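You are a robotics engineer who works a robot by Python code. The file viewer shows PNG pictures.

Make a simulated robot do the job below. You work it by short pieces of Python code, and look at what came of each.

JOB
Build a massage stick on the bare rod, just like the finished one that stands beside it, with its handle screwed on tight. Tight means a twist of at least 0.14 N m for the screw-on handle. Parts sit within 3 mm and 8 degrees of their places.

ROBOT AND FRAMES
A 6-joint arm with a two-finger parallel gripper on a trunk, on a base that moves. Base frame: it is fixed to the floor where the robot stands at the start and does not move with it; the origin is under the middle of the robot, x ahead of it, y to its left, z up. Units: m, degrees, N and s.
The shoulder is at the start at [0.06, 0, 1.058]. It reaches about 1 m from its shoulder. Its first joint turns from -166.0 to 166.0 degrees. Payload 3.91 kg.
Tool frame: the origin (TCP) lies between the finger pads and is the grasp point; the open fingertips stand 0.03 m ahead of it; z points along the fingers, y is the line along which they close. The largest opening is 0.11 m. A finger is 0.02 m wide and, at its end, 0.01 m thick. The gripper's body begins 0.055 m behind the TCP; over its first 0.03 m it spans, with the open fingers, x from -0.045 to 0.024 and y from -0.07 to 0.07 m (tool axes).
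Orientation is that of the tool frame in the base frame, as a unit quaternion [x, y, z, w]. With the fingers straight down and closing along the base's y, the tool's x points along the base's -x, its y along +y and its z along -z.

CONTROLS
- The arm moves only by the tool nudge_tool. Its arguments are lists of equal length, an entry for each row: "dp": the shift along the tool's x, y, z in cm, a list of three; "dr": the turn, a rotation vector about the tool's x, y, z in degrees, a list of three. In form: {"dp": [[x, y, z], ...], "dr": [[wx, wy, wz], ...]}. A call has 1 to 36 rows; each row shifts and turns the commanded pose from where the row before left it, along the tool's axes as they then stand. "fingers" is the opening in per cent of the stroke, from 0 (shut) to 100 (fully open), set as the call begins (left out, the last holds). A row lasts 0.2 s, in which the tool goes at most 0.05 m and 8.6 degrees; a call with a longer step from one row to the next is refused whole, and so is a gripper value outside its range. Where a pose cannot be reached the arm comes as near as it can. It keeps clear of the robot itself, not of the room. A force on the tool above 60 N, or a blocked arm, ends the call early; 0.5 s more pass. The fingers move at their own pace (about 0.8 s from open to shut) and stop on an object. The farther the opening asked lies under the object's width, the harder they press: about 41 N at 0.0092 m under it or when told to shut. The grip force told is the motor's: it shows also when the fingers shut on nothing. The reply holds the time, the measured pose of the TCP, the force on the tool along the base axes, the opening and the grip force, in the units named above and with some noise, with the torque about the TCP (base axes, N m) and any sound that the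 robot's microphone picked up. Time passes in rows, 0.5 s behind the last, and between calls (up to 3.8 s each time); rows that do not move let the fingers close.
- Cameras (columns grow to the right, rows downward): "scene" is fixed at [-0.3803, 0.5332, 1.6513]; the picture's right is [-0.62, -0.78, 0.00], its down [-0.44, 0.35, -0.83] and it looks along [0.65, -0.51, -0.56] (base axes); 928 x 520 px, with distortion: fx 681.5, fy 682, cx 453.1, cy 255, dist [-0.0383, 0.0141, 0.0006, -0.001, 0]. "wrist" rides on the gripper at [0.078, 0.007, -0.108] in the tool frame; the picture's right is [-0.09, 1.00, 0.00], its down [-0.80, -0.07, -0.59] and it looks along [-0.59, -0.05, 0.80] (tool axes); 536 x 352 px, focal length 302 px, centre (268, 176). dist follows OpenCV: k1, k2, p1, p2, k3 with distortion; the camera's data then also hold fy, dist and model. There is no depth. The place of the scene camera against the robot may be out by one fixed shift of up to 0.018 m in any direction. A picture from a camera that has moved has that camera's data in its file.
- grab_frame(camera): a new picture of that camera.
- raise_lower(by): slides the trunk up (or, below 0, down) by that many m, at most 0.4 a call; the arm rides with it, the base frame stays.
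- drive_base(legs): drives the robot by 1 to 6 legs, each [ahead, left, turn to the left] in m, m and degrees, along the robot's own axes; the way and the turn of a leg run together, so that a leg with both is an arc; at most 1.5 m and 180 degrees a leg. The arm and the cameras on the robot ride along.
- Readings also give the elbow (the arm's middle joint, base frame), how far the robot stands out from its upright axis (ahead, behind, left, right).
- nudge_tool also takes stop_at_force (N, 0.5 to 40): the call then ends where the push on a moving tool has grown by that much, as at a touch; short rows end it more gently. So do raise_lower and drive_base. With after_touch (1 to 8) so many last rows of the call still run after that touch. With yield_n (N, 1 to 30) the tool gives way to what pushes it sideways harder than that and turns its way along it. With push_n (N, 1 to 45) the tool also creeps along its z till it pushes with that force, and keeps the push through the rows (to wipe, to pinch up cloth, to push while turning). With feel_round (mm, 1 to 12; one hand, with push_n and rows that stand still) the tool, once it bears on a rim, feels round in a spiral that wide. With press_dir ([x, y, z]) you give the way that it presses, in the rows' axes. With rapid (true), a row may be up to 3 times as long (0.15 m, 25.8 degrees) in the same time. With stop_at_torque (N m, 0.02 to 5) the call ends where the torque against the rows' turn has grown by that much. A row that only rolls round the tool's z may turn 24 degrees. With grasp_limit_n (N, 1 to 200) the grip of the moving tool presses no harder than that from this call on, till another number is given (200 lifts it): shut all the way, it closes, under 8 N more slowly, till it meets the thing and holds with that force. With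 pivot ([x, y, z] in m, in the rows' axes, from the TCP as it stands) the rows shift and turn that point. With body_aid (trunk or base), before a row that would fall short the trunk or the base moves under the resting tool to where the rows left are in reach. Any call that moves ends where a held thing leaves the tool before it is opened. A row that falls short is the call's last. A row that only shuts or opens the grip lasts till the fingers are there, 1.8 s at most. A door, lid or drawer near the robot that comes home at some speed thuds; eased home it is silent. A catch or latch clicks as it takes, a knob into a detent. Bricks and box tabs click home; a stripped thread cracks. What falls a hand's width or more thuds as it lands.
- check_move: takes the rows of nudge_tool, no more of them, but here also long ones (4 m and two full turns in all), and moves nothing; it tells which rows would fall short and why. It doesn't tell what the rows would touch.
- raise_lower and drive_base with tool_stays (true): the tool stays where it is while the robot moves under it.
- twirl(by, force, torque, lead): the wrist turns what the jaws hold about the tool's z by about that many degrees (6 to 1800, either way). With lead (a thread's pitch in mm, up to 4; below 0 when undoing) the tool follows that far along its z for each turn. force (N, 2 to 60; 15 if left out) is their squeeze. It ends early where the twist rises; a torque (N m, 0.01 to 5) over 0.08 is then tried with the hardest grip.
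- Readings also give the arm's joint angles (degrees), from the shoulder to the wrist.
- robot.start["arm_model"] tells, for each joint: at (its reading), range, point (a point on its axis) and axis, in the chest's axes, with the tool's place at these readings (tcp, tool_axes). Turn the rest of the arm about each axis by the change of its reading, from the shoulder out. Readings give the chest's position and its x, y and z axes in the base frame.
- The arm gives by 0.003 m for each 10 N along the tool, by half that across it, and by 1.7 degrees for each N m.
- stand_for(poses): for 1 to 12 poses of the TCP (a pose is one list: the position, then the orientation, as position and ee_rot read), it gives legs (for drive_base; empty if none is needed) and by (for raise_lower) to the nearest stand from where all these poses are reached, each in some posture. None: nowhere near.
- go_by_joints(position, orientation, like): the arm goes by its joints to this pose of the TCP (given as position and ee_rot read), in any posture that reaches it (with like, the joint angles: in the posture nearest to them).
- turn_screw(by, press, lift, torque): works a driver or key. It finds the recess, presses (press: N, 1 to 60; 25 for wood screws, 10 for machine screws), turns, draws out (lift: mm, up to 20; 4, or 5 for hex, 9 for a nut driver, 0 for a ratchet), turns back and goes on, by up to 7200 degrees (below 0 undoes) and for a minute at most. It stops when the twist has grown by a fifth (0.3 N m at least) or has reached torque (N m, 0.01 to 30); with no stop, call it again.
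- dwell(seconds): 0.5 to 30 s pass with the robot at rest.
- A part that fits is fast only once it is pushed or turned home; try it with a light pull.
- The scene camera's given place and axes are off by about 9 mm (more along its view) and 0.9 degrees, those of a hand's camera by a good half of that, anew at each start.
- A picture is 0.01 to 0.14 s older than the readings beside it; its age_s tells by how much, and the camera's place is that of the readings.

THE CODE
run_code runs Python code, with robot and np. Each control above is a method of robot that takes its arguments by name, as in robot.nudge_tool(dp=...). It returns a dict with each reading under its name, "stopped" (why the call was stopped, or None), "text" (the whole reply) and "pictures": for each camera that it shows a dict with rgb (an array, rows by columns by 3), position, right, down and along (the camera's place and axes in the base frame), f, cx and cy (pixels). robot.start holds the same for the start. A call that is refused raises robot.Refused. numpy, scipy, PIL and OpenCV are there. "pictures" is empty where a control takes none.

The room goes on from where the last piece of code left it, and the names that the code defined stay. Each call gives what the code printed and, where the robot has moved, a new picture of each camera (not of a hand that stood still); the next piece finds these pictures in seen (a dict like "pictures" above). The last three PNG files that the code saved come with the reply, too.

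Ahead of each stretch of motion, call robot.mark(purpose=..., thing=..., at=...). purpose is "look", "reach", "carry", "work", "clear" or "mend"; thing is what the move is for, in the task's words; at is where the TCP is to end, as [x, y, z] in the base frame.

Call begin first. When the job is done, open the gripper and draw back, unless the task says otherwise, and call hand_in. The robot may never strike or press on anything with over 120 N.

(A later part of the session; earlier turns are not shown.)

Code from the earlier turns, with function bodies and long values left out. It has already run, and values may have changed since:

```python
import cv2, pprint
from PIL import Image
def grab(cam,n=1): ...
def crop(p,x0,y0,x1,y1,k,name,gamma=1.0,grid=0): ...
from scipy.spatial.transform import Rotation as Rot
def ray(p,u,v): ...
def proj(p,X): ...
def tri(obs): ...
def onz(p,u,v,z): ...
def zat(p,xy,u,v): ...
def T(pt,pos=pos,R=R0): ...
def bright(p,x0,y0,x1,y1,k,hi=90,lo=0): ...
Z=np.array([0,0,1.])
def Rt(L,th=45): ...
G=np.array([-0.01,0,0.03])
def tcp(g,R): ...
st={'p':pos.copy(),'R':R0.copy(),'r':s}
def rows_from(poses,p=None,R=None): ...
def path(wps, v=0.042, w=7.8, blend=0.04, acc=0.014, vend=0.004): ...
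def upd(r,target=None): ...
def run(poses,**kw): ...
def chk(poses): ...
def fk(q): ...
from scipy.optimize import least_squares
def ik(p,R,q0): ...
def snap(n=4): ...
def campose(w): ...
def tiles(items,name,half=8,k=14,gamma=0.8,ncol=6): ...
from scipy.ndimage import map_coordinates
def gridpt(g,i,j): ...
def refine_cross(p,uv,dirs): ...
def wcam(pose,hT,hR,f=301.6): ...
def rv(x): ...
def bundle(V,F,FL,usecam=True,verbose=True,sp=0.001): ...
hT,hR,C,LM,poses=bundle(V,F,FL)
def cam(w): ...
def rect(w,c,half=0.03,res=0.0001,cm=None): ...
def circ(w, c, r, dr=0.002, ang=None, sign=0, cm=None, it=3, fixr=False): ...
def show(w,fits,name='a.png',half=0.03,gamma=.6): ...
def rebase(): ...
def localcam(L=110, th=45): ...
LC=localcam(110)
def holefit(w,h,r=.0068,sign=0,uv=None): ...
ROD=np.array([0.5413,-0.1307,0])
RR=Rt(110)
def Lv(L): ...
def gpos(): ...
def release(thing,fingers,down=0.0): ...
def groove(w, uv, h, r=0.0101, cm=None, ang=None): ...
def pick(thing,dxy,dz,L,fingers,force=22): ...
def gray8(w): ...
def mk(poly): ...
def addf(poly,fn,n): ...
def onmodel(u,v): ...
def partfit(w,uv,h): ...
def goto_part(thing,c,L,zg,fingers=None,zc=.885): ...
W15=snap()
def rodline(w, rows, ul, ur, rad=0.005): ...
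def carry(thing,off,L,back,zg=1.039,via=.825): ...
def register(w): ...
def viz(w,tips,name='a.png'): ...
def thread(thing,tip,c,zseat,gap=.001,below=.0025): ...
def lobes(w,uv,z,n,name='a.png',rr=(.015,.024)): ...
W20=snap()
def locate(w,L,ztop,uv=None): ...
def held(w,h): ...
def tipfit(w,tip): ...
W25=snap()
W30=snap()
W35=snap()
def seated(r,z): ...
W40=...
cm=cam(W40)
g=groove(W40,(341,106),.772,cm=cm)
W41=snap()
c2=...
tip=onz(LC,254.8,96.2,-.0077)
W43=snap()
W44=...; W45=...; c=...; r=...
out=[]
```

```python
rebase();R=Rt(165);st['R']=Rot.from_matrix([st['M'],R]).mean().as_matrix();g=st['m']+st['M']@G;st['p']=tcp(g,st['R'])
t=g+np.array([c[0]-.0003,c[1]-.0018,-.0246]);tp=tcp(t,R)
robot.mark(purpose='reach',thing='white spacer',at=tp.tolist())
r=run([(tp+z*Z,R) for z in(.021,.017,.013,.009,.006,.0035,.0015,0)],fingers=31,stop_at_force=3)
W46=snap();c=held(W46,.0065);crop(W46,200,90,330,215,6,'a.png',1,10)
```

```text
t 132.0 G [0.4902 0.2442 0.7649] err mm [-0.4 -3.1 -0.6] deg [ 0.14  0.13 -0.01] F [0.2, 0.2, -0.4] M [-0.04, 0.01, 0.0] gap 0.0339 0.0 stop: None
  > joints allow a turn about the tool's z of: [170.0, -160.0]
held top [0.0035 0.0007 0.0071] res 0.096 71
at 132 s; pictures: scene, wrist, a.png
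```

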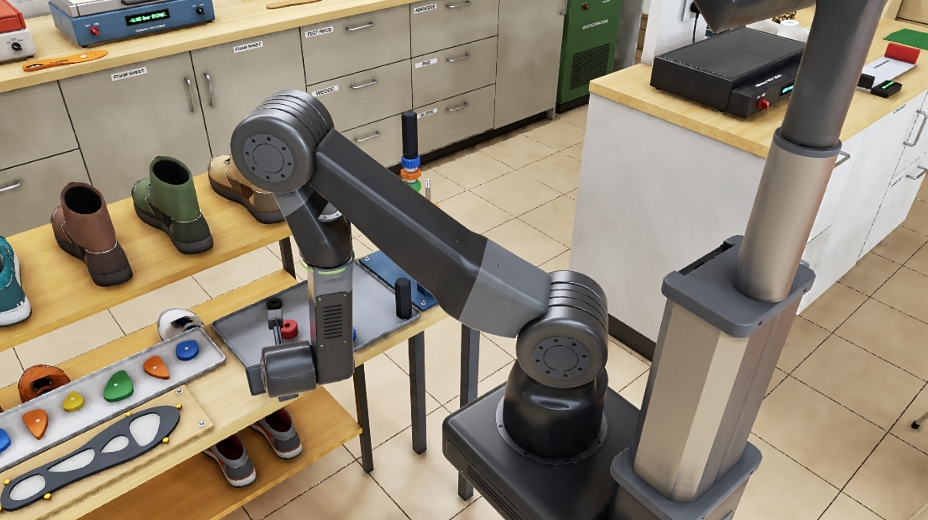

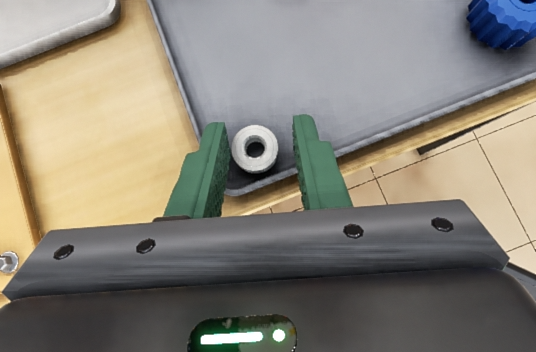

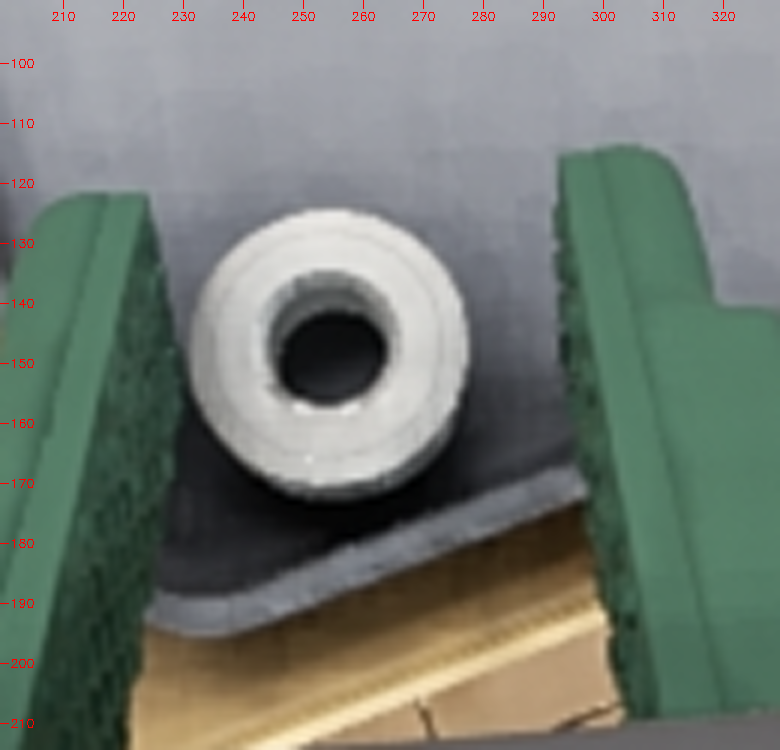

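```python
r=run([(st['p'],st['R'])],fingers=0,grasp_limit_n=22)
W47=snap();c=held(W47,.007);crop(W47,200,90,330,215,4,'b.png',1,10)
if .022<r['finger_gap']<.026 and np.hypot(*c[:2])<.0035:
    r=carry('white spacer',c,165,.024,zg=1.040)
    W48=snap();c2=held(W48,c[2]);tip0,ro=register(W48);tip=tipfit(W48,tip0);viz(W48,[tip0,tip])
```

```text
t 133.2 G [0.4893 0.2451 0.7658] err mm [-1.2 -2.1  0.4] deg [-0.14  0.32  0.12] F [-0.4, 0.4, -0.5] M [0.0, 0.0, 0.03] gap 0.024 19.6 stop: None
  > mean force: [0.18, -0.1, 0.26]
  > joints allow a turn about the tool's z of: [170.0, -160.0]
held top [ 0.0001 -0.0004  0.0075] res 0.093 71
t 136.9 G [ 0.5342 -0.1091  1.0398] err mm [ 1.3 -1.4 -0.2] deg [0.23 0.04 0.02] F [0.0, -0.1, -1.0] M [-0.03, 0.02, 0.01] gap 0.024 20.0 stop: None
  > joints allow a turn about the tool's z of: [230.0, -110.0]
held top [-0.0016  0.002   0.016 ] res 0.101 64
reg: n 39 med 0.19 tip [ 0.0052 -0.0217 -0.0094] by reading [ 0.0071 -0.0216 -0.0118] rot [-0.13 -0.4   0.07]
tip seen (array([ 0.0056, -0.0212, -0.0094]), np.float64(0.0034), 0.0002060489484022967, 39)
at 137 s; pictures: scene, wrist, b.png, a.png
```

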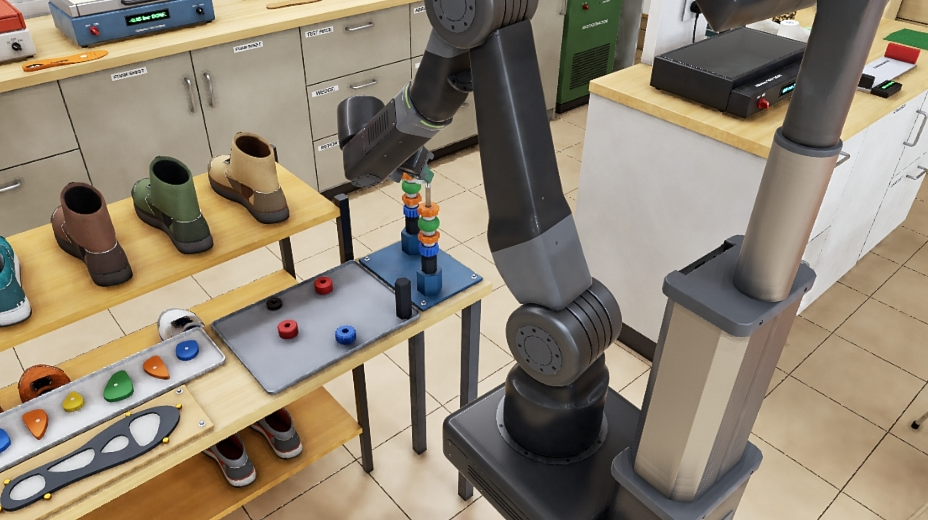

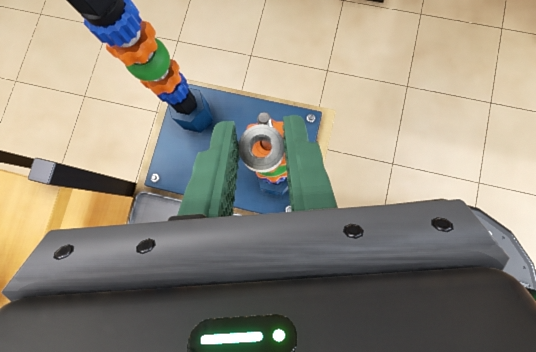

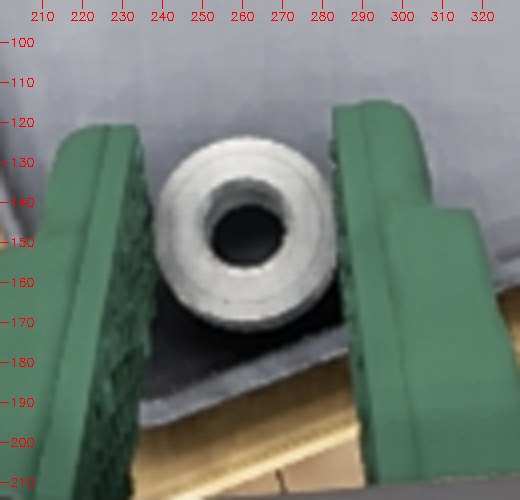

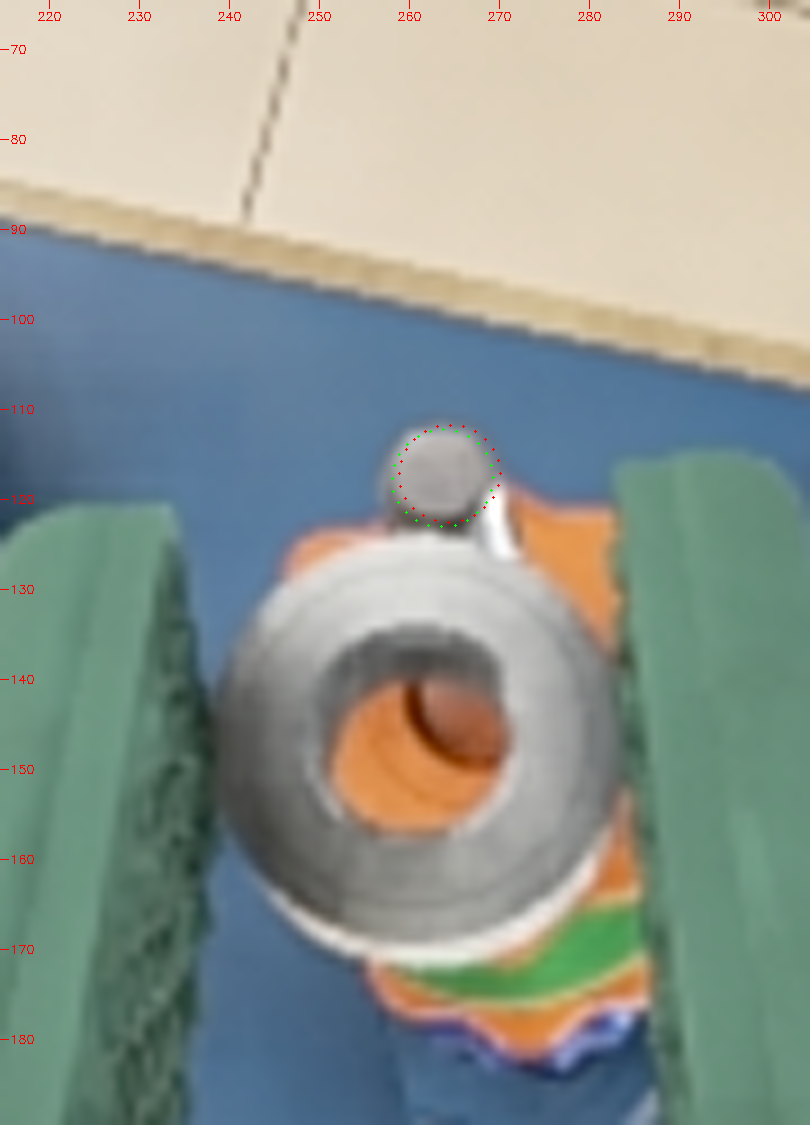

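```python
g=groove(W44,(260,145),.01,ang=range(0,220,5));print(g,'orange top',.9595+.1605-(.1605-.01)*.01012/g[1])
c=np.array([.0002,-.0006,.007]);tip=onz(LC,263.6,117.2,-.0105)
r=thread('white spacer',tip,c,.972,gap=.0012)
W49=snap();crop(W49,190,60,330,215,5,'b.png',0.9,10)
if seated(r,.973):
    r=release('white spacer',44);W50=snap()
    r=goto_part('blue roller',(.5168,.091),120,.803)
    W51=snap();c,zg=locate(W51,120,.784)
```

```text
(array([-0.0005,  0.0001,  0.01  ]), np.float64(0.010085030809885256), 5.2480136700952355e-05, 44) orange top 0.9689781510129737
zg 1.0391297816316702 shift [ 0.0057 -0.0213  0.    ] descent 0.06592978163167029
t 139.3 G [ 0.5384 -0.1287  1.0136] err mm [-1.5  1.7 -3.2] deg [0.23 0.04 0.02] F [0.3, -0.6, -0.6] M [-0.01, 0.01, 0.0] gap 0.024 19.5 stop: None
  > joints allow a turn about the tool's z of: [230.0, -110.0]
t 140.7 G [ 0.5389 -0.1293  0.9739] err mm [-1.1  1.1  0. ] deg [ 0.11 -0.13  0.07] F [0.9, 0.4, 2.7] M [-0.05, -0.02, 0.0] gap 0.024 19.3 stop: None
  > joints allow a turn about the tool's z of: [220.0, -120.0]
t 141.3 G [ 0.5392 -0.131   0.9732] err mm [-0.7 -0.6 -0.7] deg [0.08 0.02 0.01] F [0.0, 1.2, 0.1] M [0.03, 0.01, 0.04] gap 0.048 0.0 stop: None
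  > mean force: [0.25, 0.16, 1.28]
  > joints allow a turn about the tool's z of: [220.0, -120.0]
t 144.6 G [0.5171 0.0909 0.8031] err mm [ 0.3 -0.   0.1] deg [-0.13 -0.    0.07] F [-0.2, -0.8, 0.8] M [-0.01, 0.02, 0.0] gap 0.048 0.1 stop: None
  > joints allow a turn about the tool's z of: [190.0, -150.0]
groove (array([-0.0006, -0.0005, -0.0191]), np.float64(0.010145526371762848), 5.3135475166780216e-05, 72) -> top rel G [-0.0007 -0.0004 -0.0186] top z 0.7844517590130191
at 145 s; pictures: scene, wrist, b.png, a.png
```

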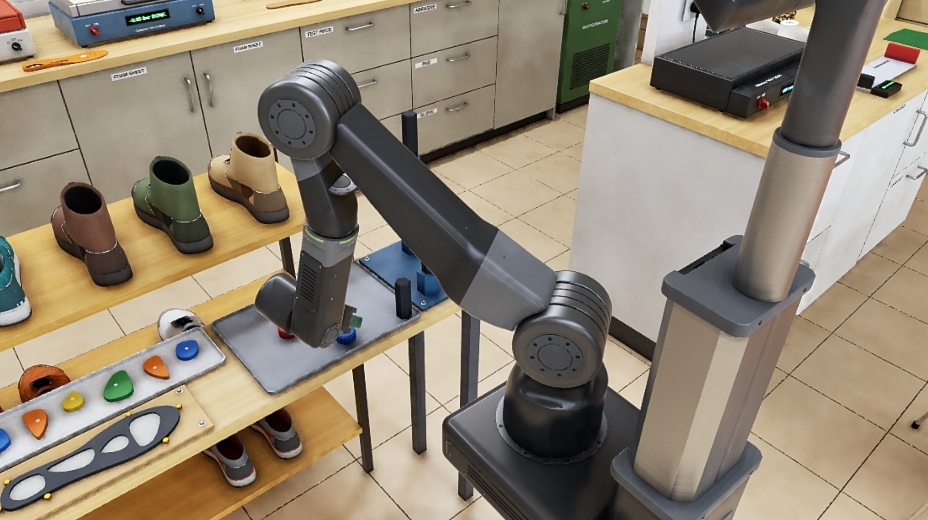

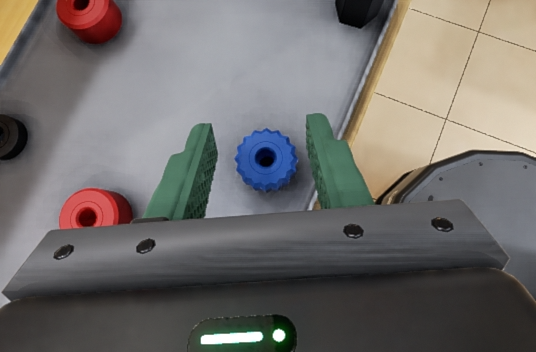

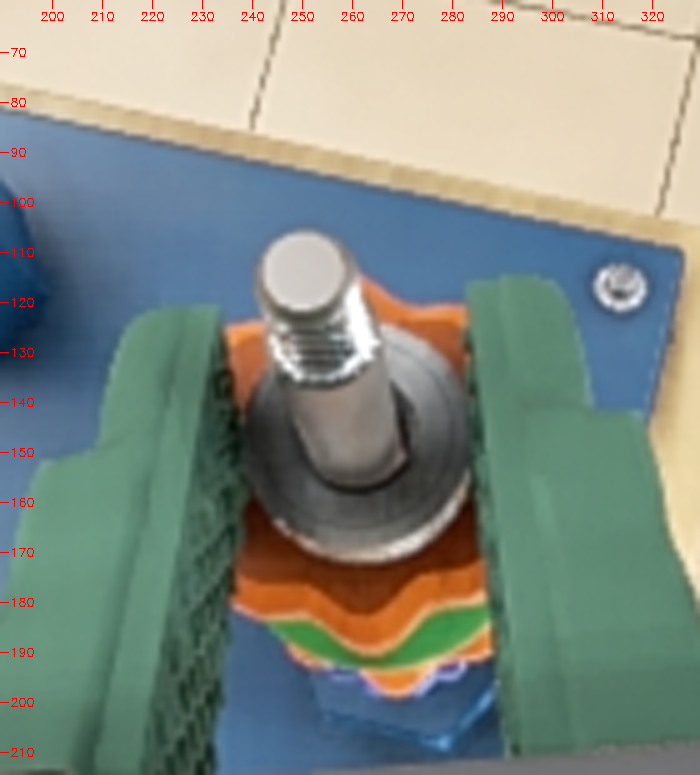

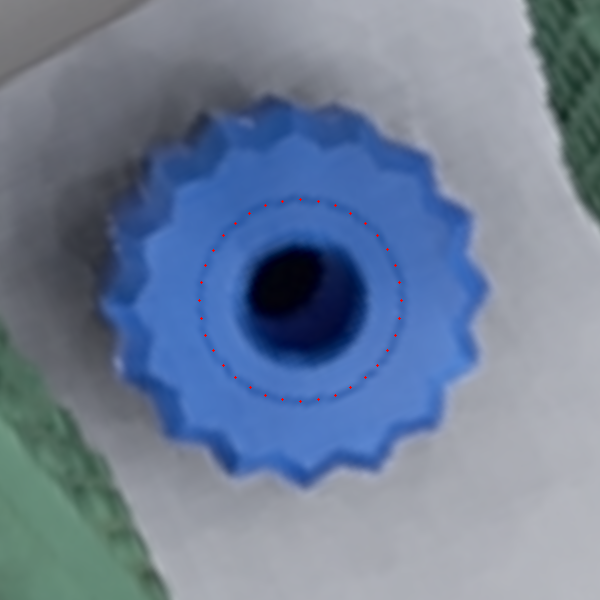

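```python
r=pick('blue roller',c[:2],-.0365,120,44)
W52=snap();c=held(W52,.018);crop(W52,200,90,330,215,4,'b.png',.8,10)
if .035<r['finger_gap']<.040 and np.hypot(*c[:2])<.0035:
    r=carry('blue roller',c,120,.035,zg=1.040,via=.84)
    W53=snap();c2=held(W53,c[2]);tip0,ro=register(W53);tip=tipfit(W53,tip0);viz(W53,[tip0,tip])
```

```text
t 146.1 G [0.5158 0.0925 0.7658] err mm [-0.6  2.1 -0.8] deg [-0.13 -0.    0.07] F [-0.6, 0.0, 1.0] M [0.0, -0.03, -0.02] gap 0.048 0.2 stop: None
  > joints allow a turn about the tool's z of: [180.0, -150.0]
t 147.3 G [0.5158 0.0921 0.7676] err mm [-0.6  1.7  1. ] deg [-0.04 -0.06  0.11] F [0.4, -0.2, 0.2] M [-0.04, 0.04, -0.01] gap 0.0368 19.3 stop: None
  > mean force: [0.32, 0.03, 0.26]
  > joints allow a turn about the tool's z of: [180.0, -150.0]
held top [ 0.0002 -0.0007  0.0167] res 0.042 72
t 150.9 G [ 0.5284 -0.0965  1.039 ] err mm [-0.6  0.7 -1. ] deg [-0.21  0.16 -0.16] F [0.1, -0.2, 0.0] M [-0.01, -0.02, 0.01] gap 0.0368 19.9 stop: None
  > joints allow a turn about the tool's z of: [230.0, -110.0]
held top [ 0.0002 -0.0007  0.0167] res 0.041 72
reg: n 36 med 0.18 tip [ 0.0111 -0.0334 -0.0094] by reading [ 0.0129 -0.0342 -0.011 ] rot [ 0.24 -0.41  0.26]
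tip seen (array([ 0.0115, -0.0324, -0.0094]), np.float64(0.0034), 0.00021194029908882433, 39)
at 151 s; pictures: scene, wrist, b.png, a.png
```

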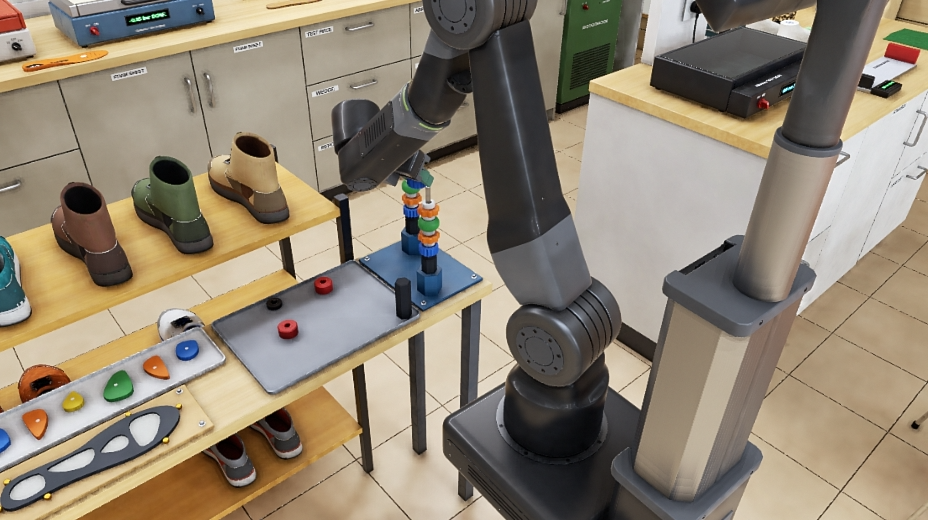

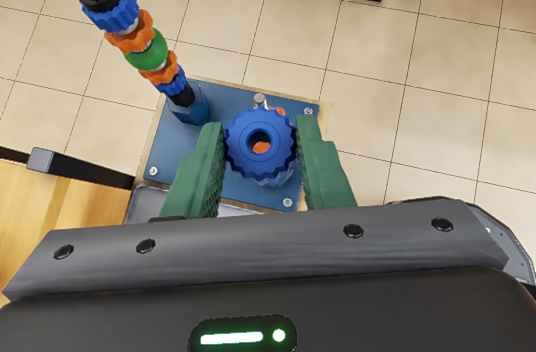

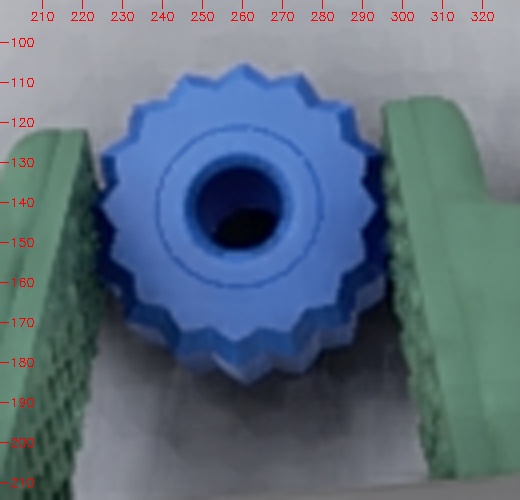

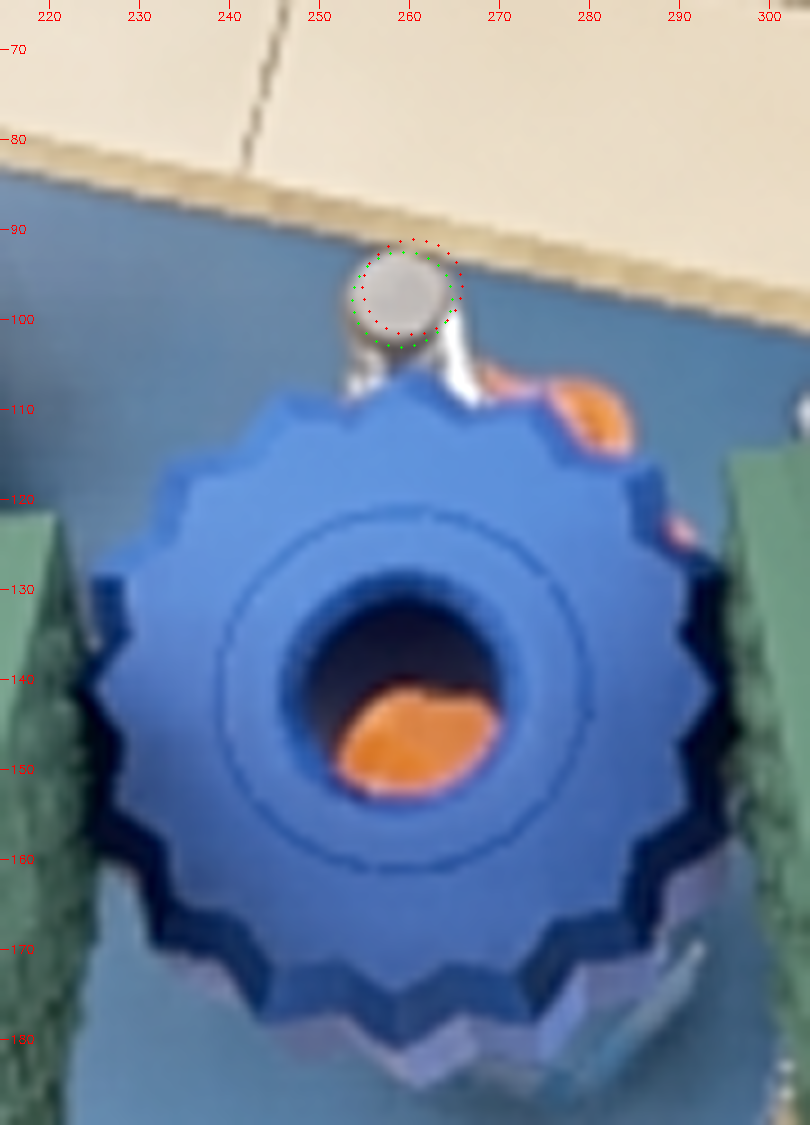

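```python
tip=onz(LC,259.1,97.3,-.010)
r=thread('blue roller',tip,c,.9843,gap=.0012,below=.0045)
W54=snap();crop(W54,190,60,330,215,5,'b.png',0.9,10)
if seated(r,.9855):
    r=release('blue roller',46);W55=snap()
    g=groove(W55,(259.5,142),.016,ang=range(0,220,5));print(g,'blue top',(st['m']+st['M']@G)[2]+.1605-(.1605-.016)*.01012/g[1])
    r=goto_part('black ring',(.6937,.155),160,.793)
    W56=snap();c,zg=locate(W56,160,.772)
```

```text
zg 1.038524982119439 shift [ 0.0115 -0.0322  0.    ] descent 0.05302498211943918
t 153.6 G [ 0.5424 -0.1304  1.0163] err mm [ 2.3 -1.9  0.3] deg [ 0.21 -0.13 -0.19] F [-0.2, 0.4, 0.5] M [0.0, 0.0, -0.02] gap 0.0368 19.3 stop: None
  > joints allow a turn about the tool's z of: [230.0, -110.0]
t 154.7 G [ 0.5413 -0.1314  0.9865] err mm [ 1.2 -2.9  0.5] deg [ 0.21 -0.13 -0.19] F [-0.9, -0.2, -0.1] M [0.02, 0.02, 0.01] gap 0.0368 19.3 stop: None
  > joints allow a turn about the tool's z of: [220.0, -120.0]
t 155.5 G [ 0.5399 -0.1306  0.9842] err mm [-0.1 -2.1 -1.8] deg [ 0.19  0.02 -0.25] F [0.6, 0.8, -0.3] M [0.0, 0.0, 0.01] gap 0.0511 0.0 stop: None
  > mean force: [-0.09, -0.01, -0.04]
  > joints allow a turn about the tool's z of: [220.0, -120.0]
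(array([ 0.0008, -0.    ,  0.016 ]), np.float64(0.010074027201864124), 4.27474947423288e-05, 44) blue top 0.9995115001835455
t 158.6 G [0.6943 0.1584 0.7953] err mm [0.5 3.4 2.3] deg [ 0.11 -0.18  0.1 ] F [0.2, 0.0, -0.5] M [0.01, 0.02, -0.01] gap 0.0511 0.0 stop: None
  > joints allow a turn about the tool's z of: [200.0, -140.0]
groove (array([ 0.0015, -0.0027, -0.0222]), np.float64(0.009979638174422517), 5.616905771228722e-05, 72) -> top rel G [ 0.0021 -0.0028 -0.0247] top z 0.7694309882869633
at 159 s; pictures: scene, wrist, b.png, a.png
```

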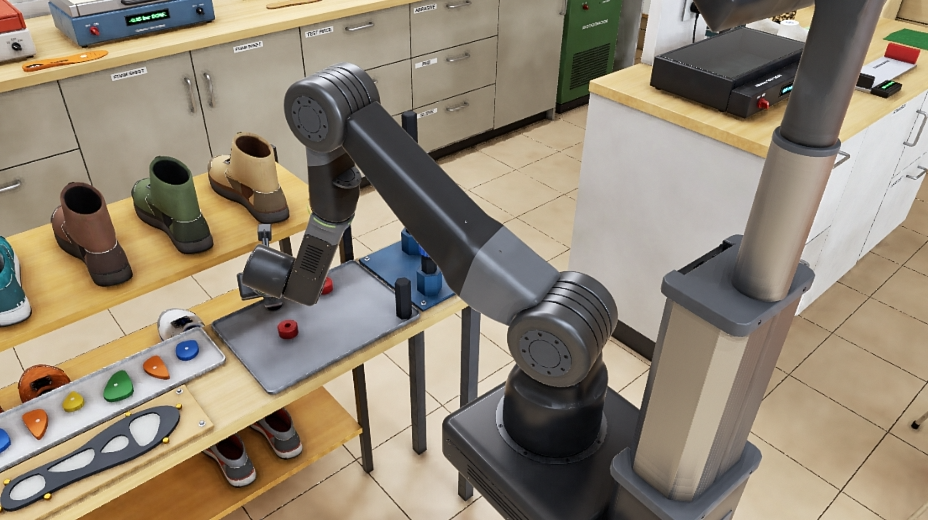

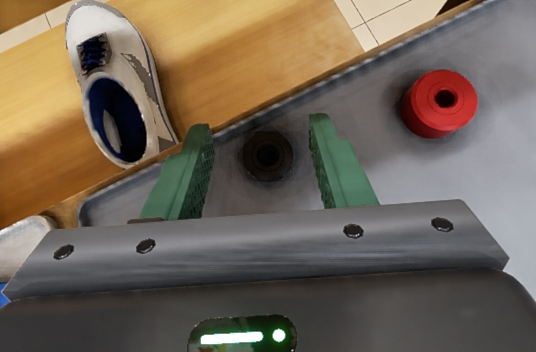

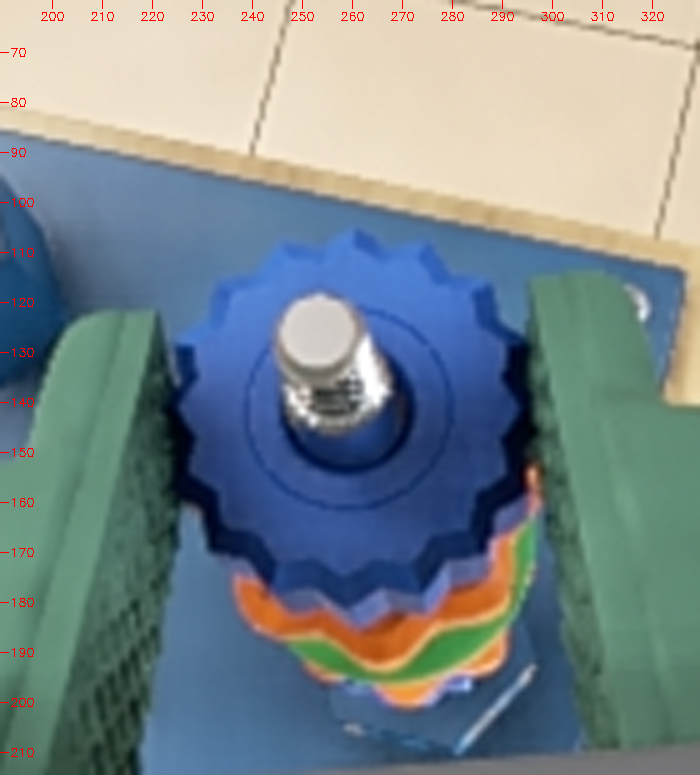

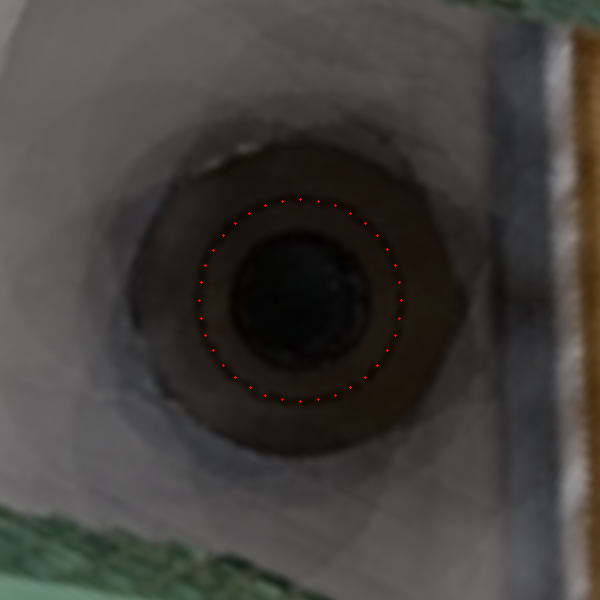

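```python
r=pick('black ring',c[:2],-.0302,160,39)
W57=snap();c=held(W57,.0065);crop(W57,200,90,330,215,4,'b.png',.5,10)
if .029<r['finger_gap']<.033 and np.hypot(*c[:2])<.0035 and c[2]>.004:
    r=carry('black ring',c,160,.028,zg=1.040)
    W58=snap();c2=held(W58,c[2]);tip0,ro=register(W58);tip=tipfit(W58,tip0);viz(W58,[tip0,tip])
```

```text
t 159.9 G [0.6962 0.1543 0.7636] err mm [-0.2 -1.4 -1.5] deg [ 0.03 -0.01  0.07] F [1.4, -0.8, 0.2] M [-0.05, -0.02, -0.02] gap 0.0429 0.0 stop: None
  > joints allow a turn about the tool's z of: [200.0, -140.0]
t 161.2 G [0.6963 0.1547 0.7638] err mm [-0.1 -1.  -1.3] deg [-0.04  0.11  0.27] F [0.3, -0.5, 0.3] M [-0.02, -0.01, -0.02] gap 0.0309 19.7 stop: None
  > mean force: [0.06, -0.1, 0.31]
  > joints allow a turn about the tool's z of: [200.0, -140.0]
held top [-0.0004  0.0013  0.0072] res 0.056 72
t 164.4 G [ 0.5332 -0.1066  1.0388] err mm [ 0.9 -0.9 -1.3] deg [-0.04 -0.34  0.06] F [-0.2, 0.1, 0.4] M [0.02, 0.01, -0.01] gap 0.0309 19.5 stop: None
  > joints allow a turn about the tool's z of: [230.0, -110.0]
held top [-0.0005  0.0015  0.0079] res 0.049 72
reg: n 39 med 0.16 tip [ 0.0063 -0.0231 -0.0103] by reading [ 0.0081 -0.0241 -0.0108] rot [ 0.06 -0.    0.05]
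tip seen (array([ 0.0066, -0.0225, -0.0103]), np.float64(0.0034), 0.00017144810714034764, 39)
at 164 s; pictures: scene, wrist, b.png, a.png
```

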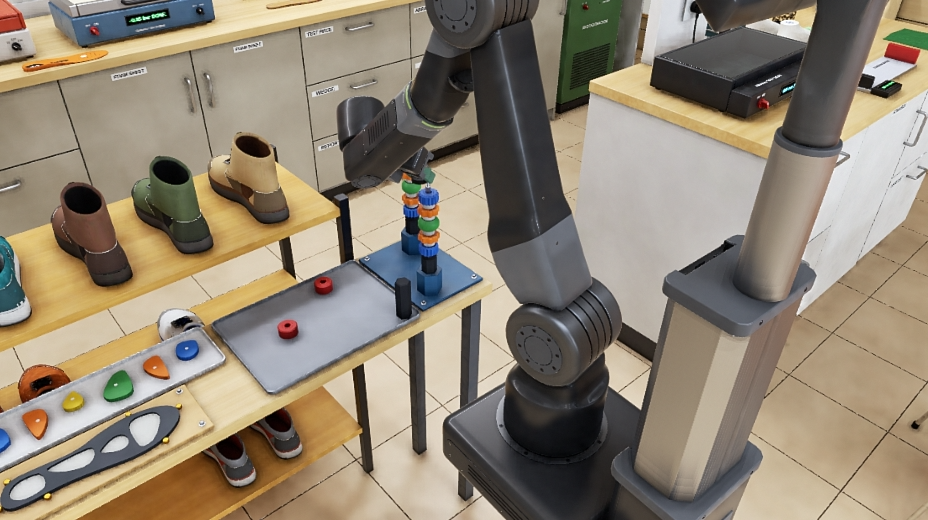

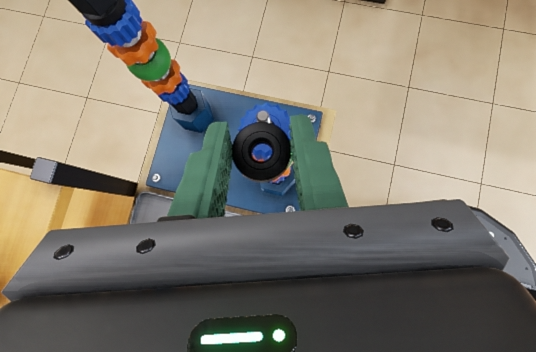

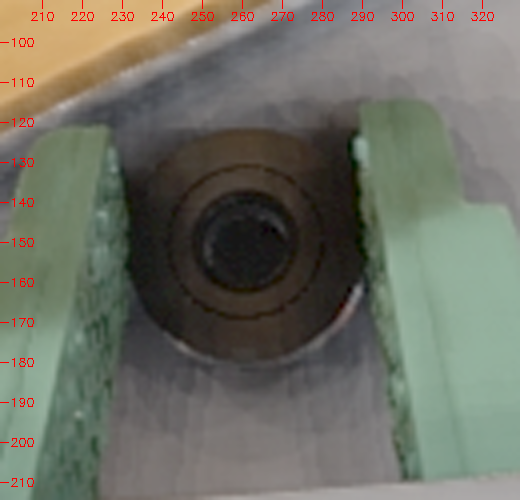

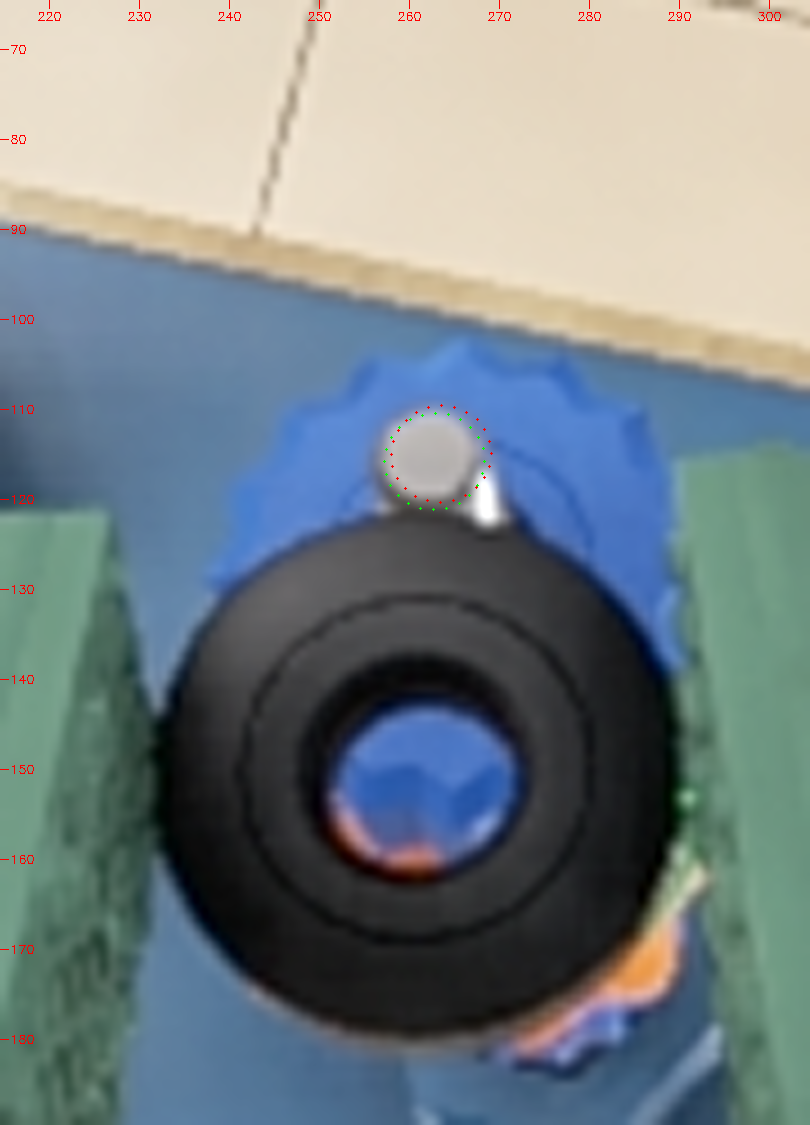

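```python
c=(c+c2)/2;tip=onz(LC,262.4,115.2,-.0105)
r=thread('black ring',tip,c,1.002,gap=.0012)
W59=snap();crop(W59,190,60,330,215,5,'b.png',0.7,10)
if seated(r,1.003):
    r=release('black ring',50);W60=snap();crop(W60,190,60,330,215,5,'b.png',0.7,10)
cm=cam(W15)
top=np.array([onz(cm,*uv,.846) for uv in[(234.5,29.5),(262.5,54.5),(300.5,43.3),(310.3,8.2)]])
bot=np.array([onz(cm,*uv,.7635) for uv in[(255,106),(271.3,121.5),(293.7,115)]])
print(top,bot)
for Pn in(top,bot):
    d=np.diff(Pn,axis=0);print(np.linalg.norm(d,axis=1),np.degrees(np.arctan2(d[:,1],d[:,0]))%60)
crop(W20,360,0,536,140,6,'a.png',.5,10)
```

```text
zg 1.0386272014050584 shift [ 0.0074 -0.0243  0.    ] descent 0.035427201405058284
t 167.0 G [ 0.5391 -0.1301  1.0163] err mm [-1.3  0.7  0.6] deg [0.25 0.08 0.08] F [-0.2, 0.8, 0.2] M [-0.03, 0.0, -0.01] gap 0.0309 20.0 stop: None
  > joints allow a turn about the tool's z of: [230.0, -110.0]
t 168.0 G [ 0.5391 -0.1311  1.0052] err mm [-1.4 -0.3  1.9] deg [ 0.17 -0.04  0.05] F [1.2, 0.4, 2.4] M [-0.04, -0.04, -0.03] gap 0.0309 19.5 stop: None
  > joints allow a turn about the tool's z of: [220.0, -110.0]
t 168.7 G [ 0.539  -0.1313  1.0043] err mm [-1.4 -0.5  1. ] deg [0.07 0.08 0.16] F [-0.7, 0.3, -0.3] M [-0.01, -0.03, 0.0] gap 0.055 0.0 stop: None
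  > mean force: [0.38, -0.36, 1.1]
  > joints allow a turn about the tool's z of: [220.0, -110.0]
[[ 0.5241 -0.0363  0.846 ]
 [ 0.5149 -0.0237  0.846 ]
 [ 0.4998 -0.0254  0.846 ]
 [ 0.4935 -0.0393  0.846 ]] [[ 0.5241 -0.0375  0.7635]
 [ 0.5152 -0.025   0.7635]
 [ 0.5    -0.0267  0.7635]]
[0.0155 0.0152 0.0152] [5.9263 6.4308 5.2436]
[0.0153 0.0153] [5.385  6.3639]
at 169 s; pictures: scene, wrist, b.png, a.png
```

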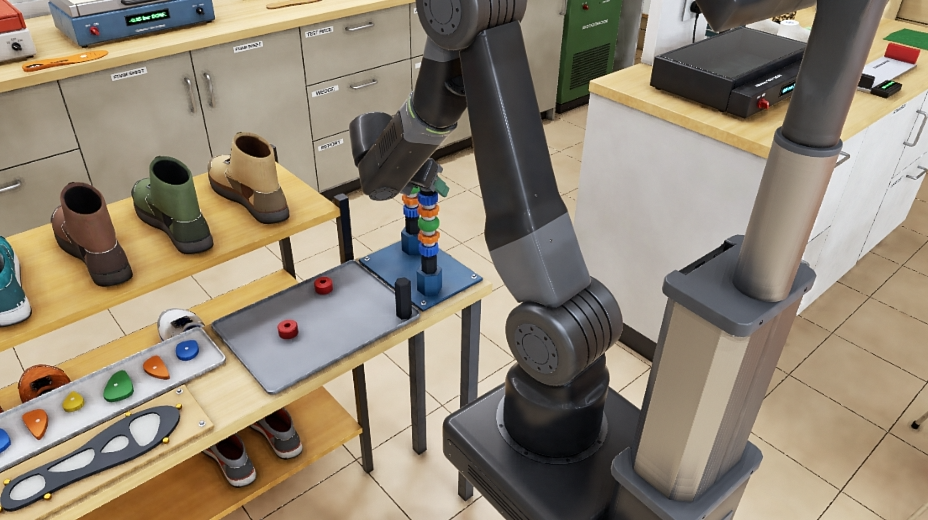

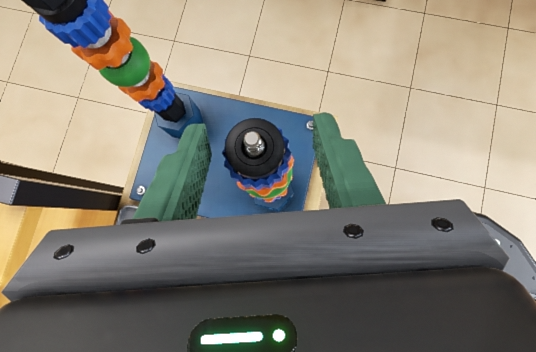

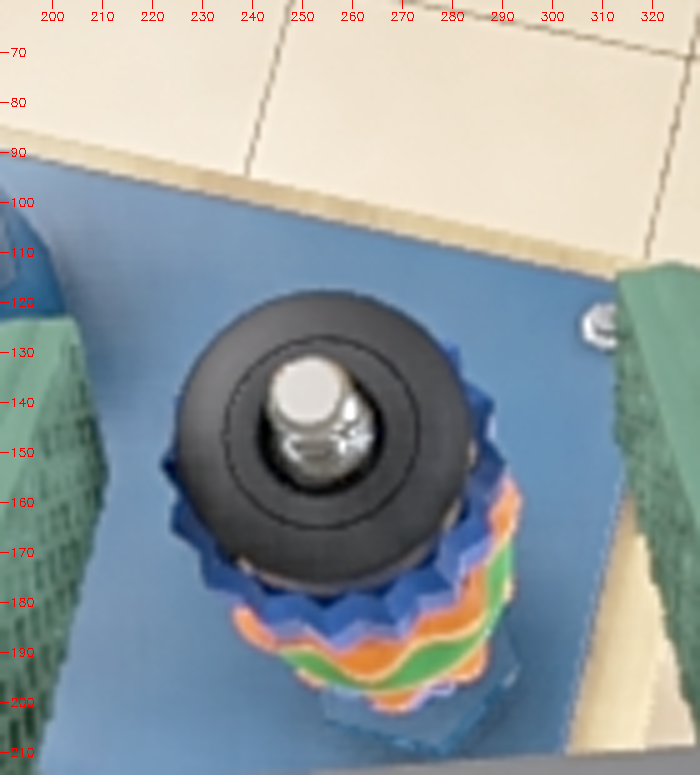

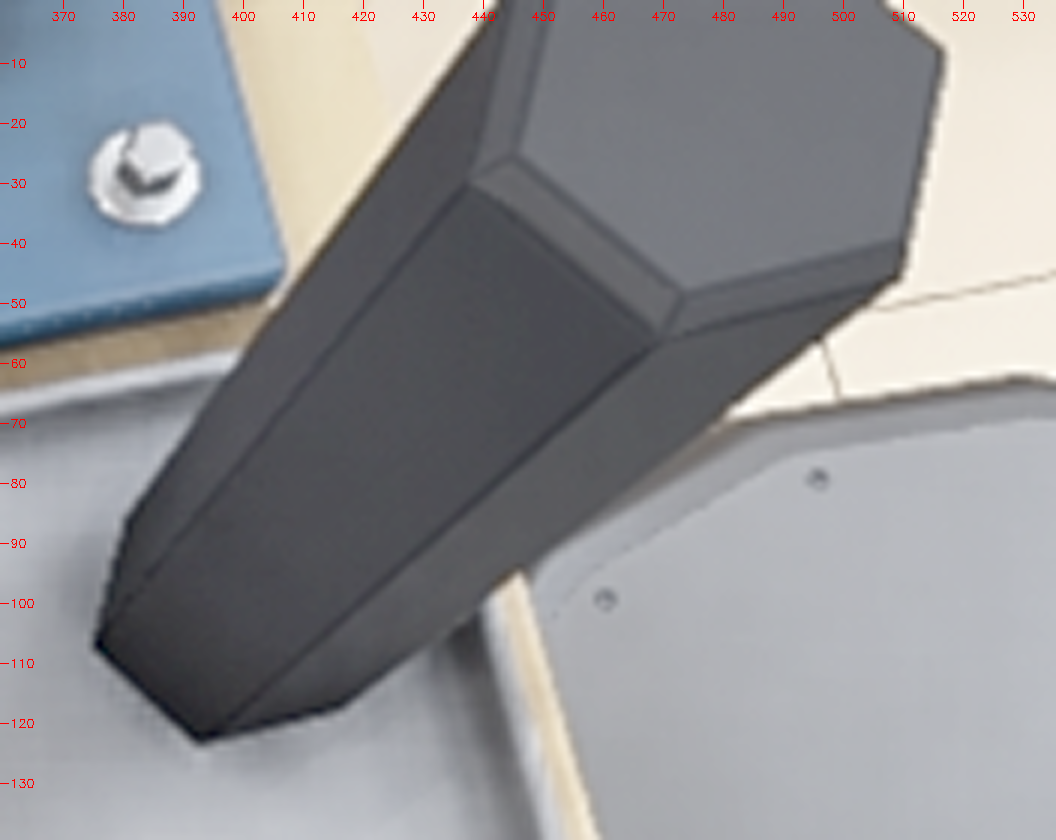

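```python
rebase();st['R']=Rot.from_matrix([st['M'],RR]).mean().as_matrix()
RH=Rt(65.8,0);HC=np.array([.5088,-.039,0]);tp=HC+.895*Z
ps=path([(st['p']+.04*Lv(110)+.02*Z,RR),(HC+[0,.006,1.045],RH),(tp,RH)],blend=.05)
chk(ps)
q=np.array(st['r']['joint angles'])
for a,b in ps:
    q=ik(a,b,q)
    pts=np.array([a+b@np.array(v) for v in[(x,y,z) for x in(-.045,.024) for y in(-.062,0,.062) for z in(-.055,-.085)]+[(x,y,z) for x in(-.01,.01) for y in(-.045,.045) for z in(.03,-.02)]+[(.09,.007,-.1)]])
    d=np.hypot(np.hypot(*(pts[:,:2]-ROD[:2]).T),np.clip(pts[:,2]-1.03,0,None));print(q.round(),round(d.min(),3))
robot.mark(purpose='reach',thing='screw-on handle',at=tp.tolist())
r=run(ps,fingers=42)
W61=snap();crop(W61,130,20,400,230,4,'a.png',.5,10)
```

```text
every row is in reach
[ -8.  31.   0. 108. -64.  50. -55.] 0.043
[-10.  30.   0. 108. -61.  53. -56.] 0.045
[-12.  29.   0. 107. -54.  55. -57.] 0.051
[-12.  28.   0. 104. -46.  56. -59.] 0.051
[-12.  28.   0. 101. -38.  57. -60.] 0.052
[-11.  28.   0.  99. -31.  58. -61.] 0.054
[-10.  28.   0.  96. -24.  59. -62.] 0.056
[ -8.  28.   0.  94. -17.  60. -62.] 0.059
[ -7.  27.   0.  93. -10.  61. -62.] 0.063
[ -5.  27.   0.  92.  -4.  62. -62.] 0.067
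[ -4.  28.   0.  92.  -0.  59. -62.] 0.069
[ -4.  32.   0.  95.   0.  53. -62.] 0.052
[ -4.  36.   0.  96.   0.  47. -62.] 0.049
[ -4.  40.   0.  97.   0.  43. -62.] 0.047
[ -3.  42.   0.  98.   0.  40. -62.] 0.047
[ -3.  42.   0.  98.   0.  40. -62.] 0.047
t 172.4 G [ 0.5126 -0.0296  0.8642] err mm [-0.2  0.2 -0.8] deg [ 0.13  0.22 -0.04] F [0.0, -0.4, 0.1] M [-0.02, 0.0, 0.01] gap 0.0459 0.0 stop: None
  > joints allow a turn about the tool's z of: [230.0, -110.0]
at 172 s; pictures: scene, wrist, a.png
```

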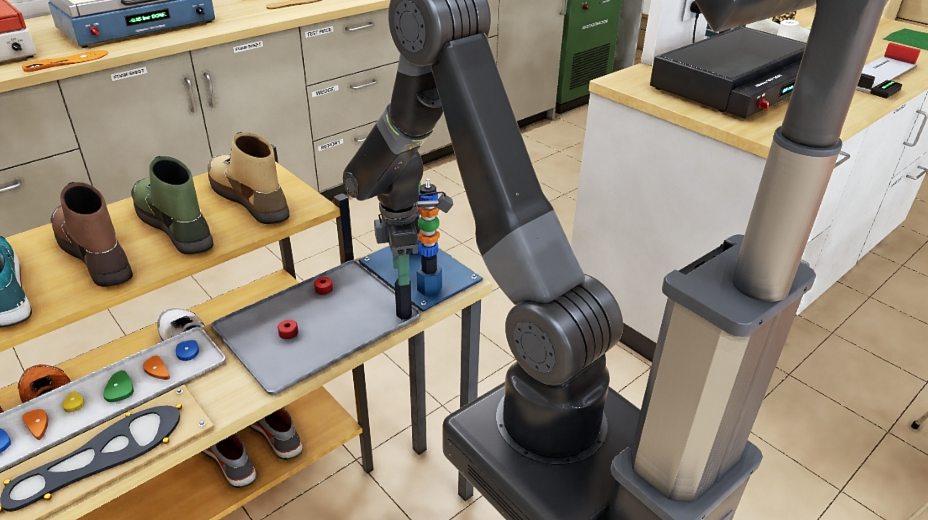

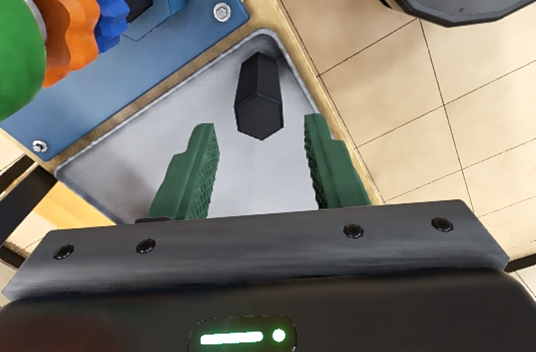

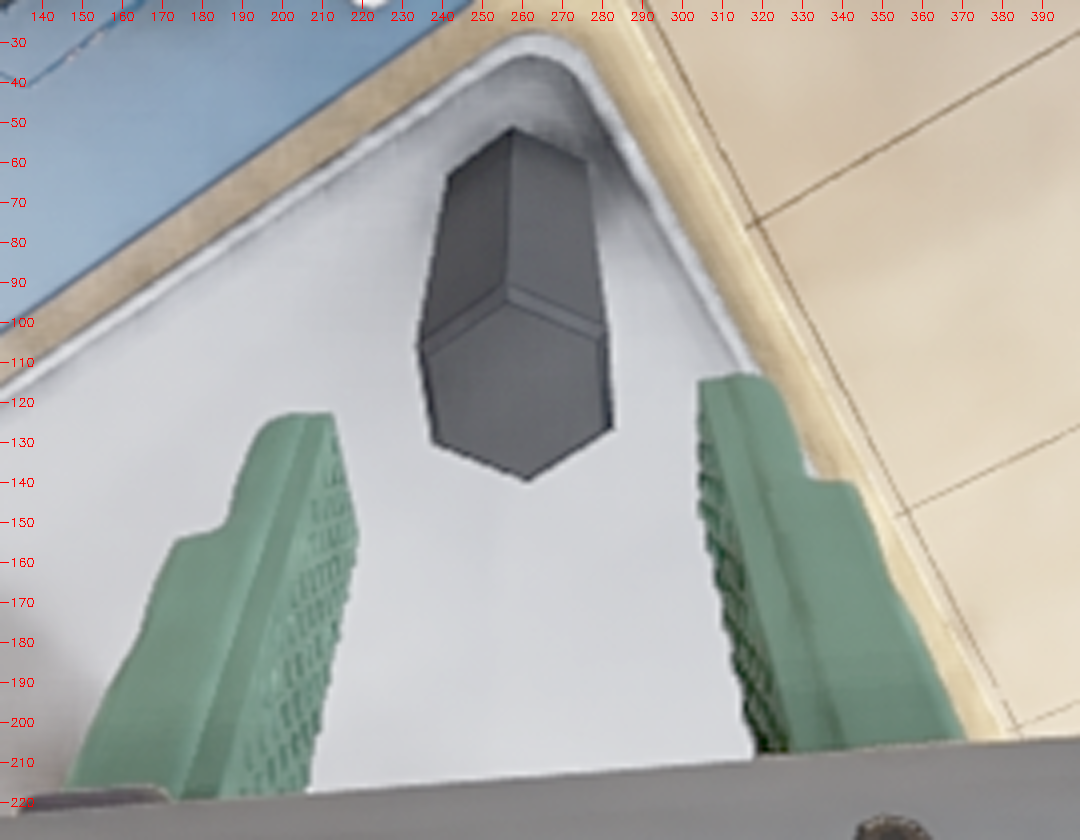

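```python
TC=wcam((np.zeros(3),np.eye(3)),hT,hR)   # camera in the tool frame
def hexfit(obs,z0,fixz=False,tilt=False):
    # obs: (corner index, radius, height above the handle's foot, u, v); tool frame, z down
    def f(x):
        e=[]
        for k,rad,h,u,v in obs:
            a=np.radians(60*k)+x[3];e.append(proj(TC,[x[0]+rad*np.cos(a)+h*x[4],x[1]+rad*np.sin(a)+h*x[5],x[2]-h])[0]-(u,v))
        return np.r_[np.ravel(e)/.4,(x[2]-z0)/(.0001 if fixz else .001),x[4:]/(.03 if tilt else .003)]
    o=least_squares(f,[0,0,z0,0,0,0],x_scale=[.001]*3+[.01]*3);print('foot',o.x[:3],'yaw',np.degrees(o.x[3]).round(1),'tilt',np.degrees(o.x[4:]),'res',(o.fun[:-3]*.4).round(1));return o.x
hx=hexfit([(-1,.0153,0,241.5,63.5),(0,.0153,0,257.7,51.3),(1,.0153,0,276,60),(-1,.0153,.083,234.3,105.5),(0,.0153,.083,256,91),(1,.0153,.083,280.8,101.5),(0,.0138,.0845,256,94.7),(-2,.0153,.083,237.7,129.7),(3,.0138,.0845,261.3,139.7),(2,.0153,.083,282.9,126.5)],.8946-.7628)
```

```text
foot [ 0.0012 -0.0006  0.1318] yaw 0.3 tilt [0.0931 0.067 ] res [ 0.4 -0.4  0.   0.  -0.3  0.  -0.4  0.5 -0.1 -0.3  0.3  0.4  0.2 -0.3  0.2  0.6 -0.1 -0.9 -0.3  0.1]
at 172 s; pictures: none, as the robot has not moved
```

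```python
rebase();st['R']=Rot.from_matrix([st['M'],RH]).mean().as_matrix()
tp=st['p']+st['R']@np.array([hx[0],hx[1],hx[2]-.060])
robot.mark(purpose='reach',thing='screw-on handle',at=tp.tolist())
r=run(path([(tp,RH)],v=.02,acc=.008,vend=.003),fingers=36)
W62=snap();crop(W62,180,70,340,230,7,'a.png',.45,10)
print(proj(TC,[[.0153*np.cos(a),.0153*np.sin(a),.06] for a in np.radians([-60,0,60])]))
```

```text
t 174.5 G [ 0.5137 -0.0306  0.7939] err mm [1.1 0.5 1.5] deg [-0.16  0.03 -0.04] F [0.9, 0.4, -1.0] M [-0.02, -0.01, 0.03] gap 0.0399 0.0 stop: None
  > joints allow a turn about the tool's z of: [230.0, -110.0]
[[236.5724 100.5372]
 [257.3297  85.8295]
 [281.1127  96.3961]]
at 175 s; pictures: scene, wrist, a.png
```

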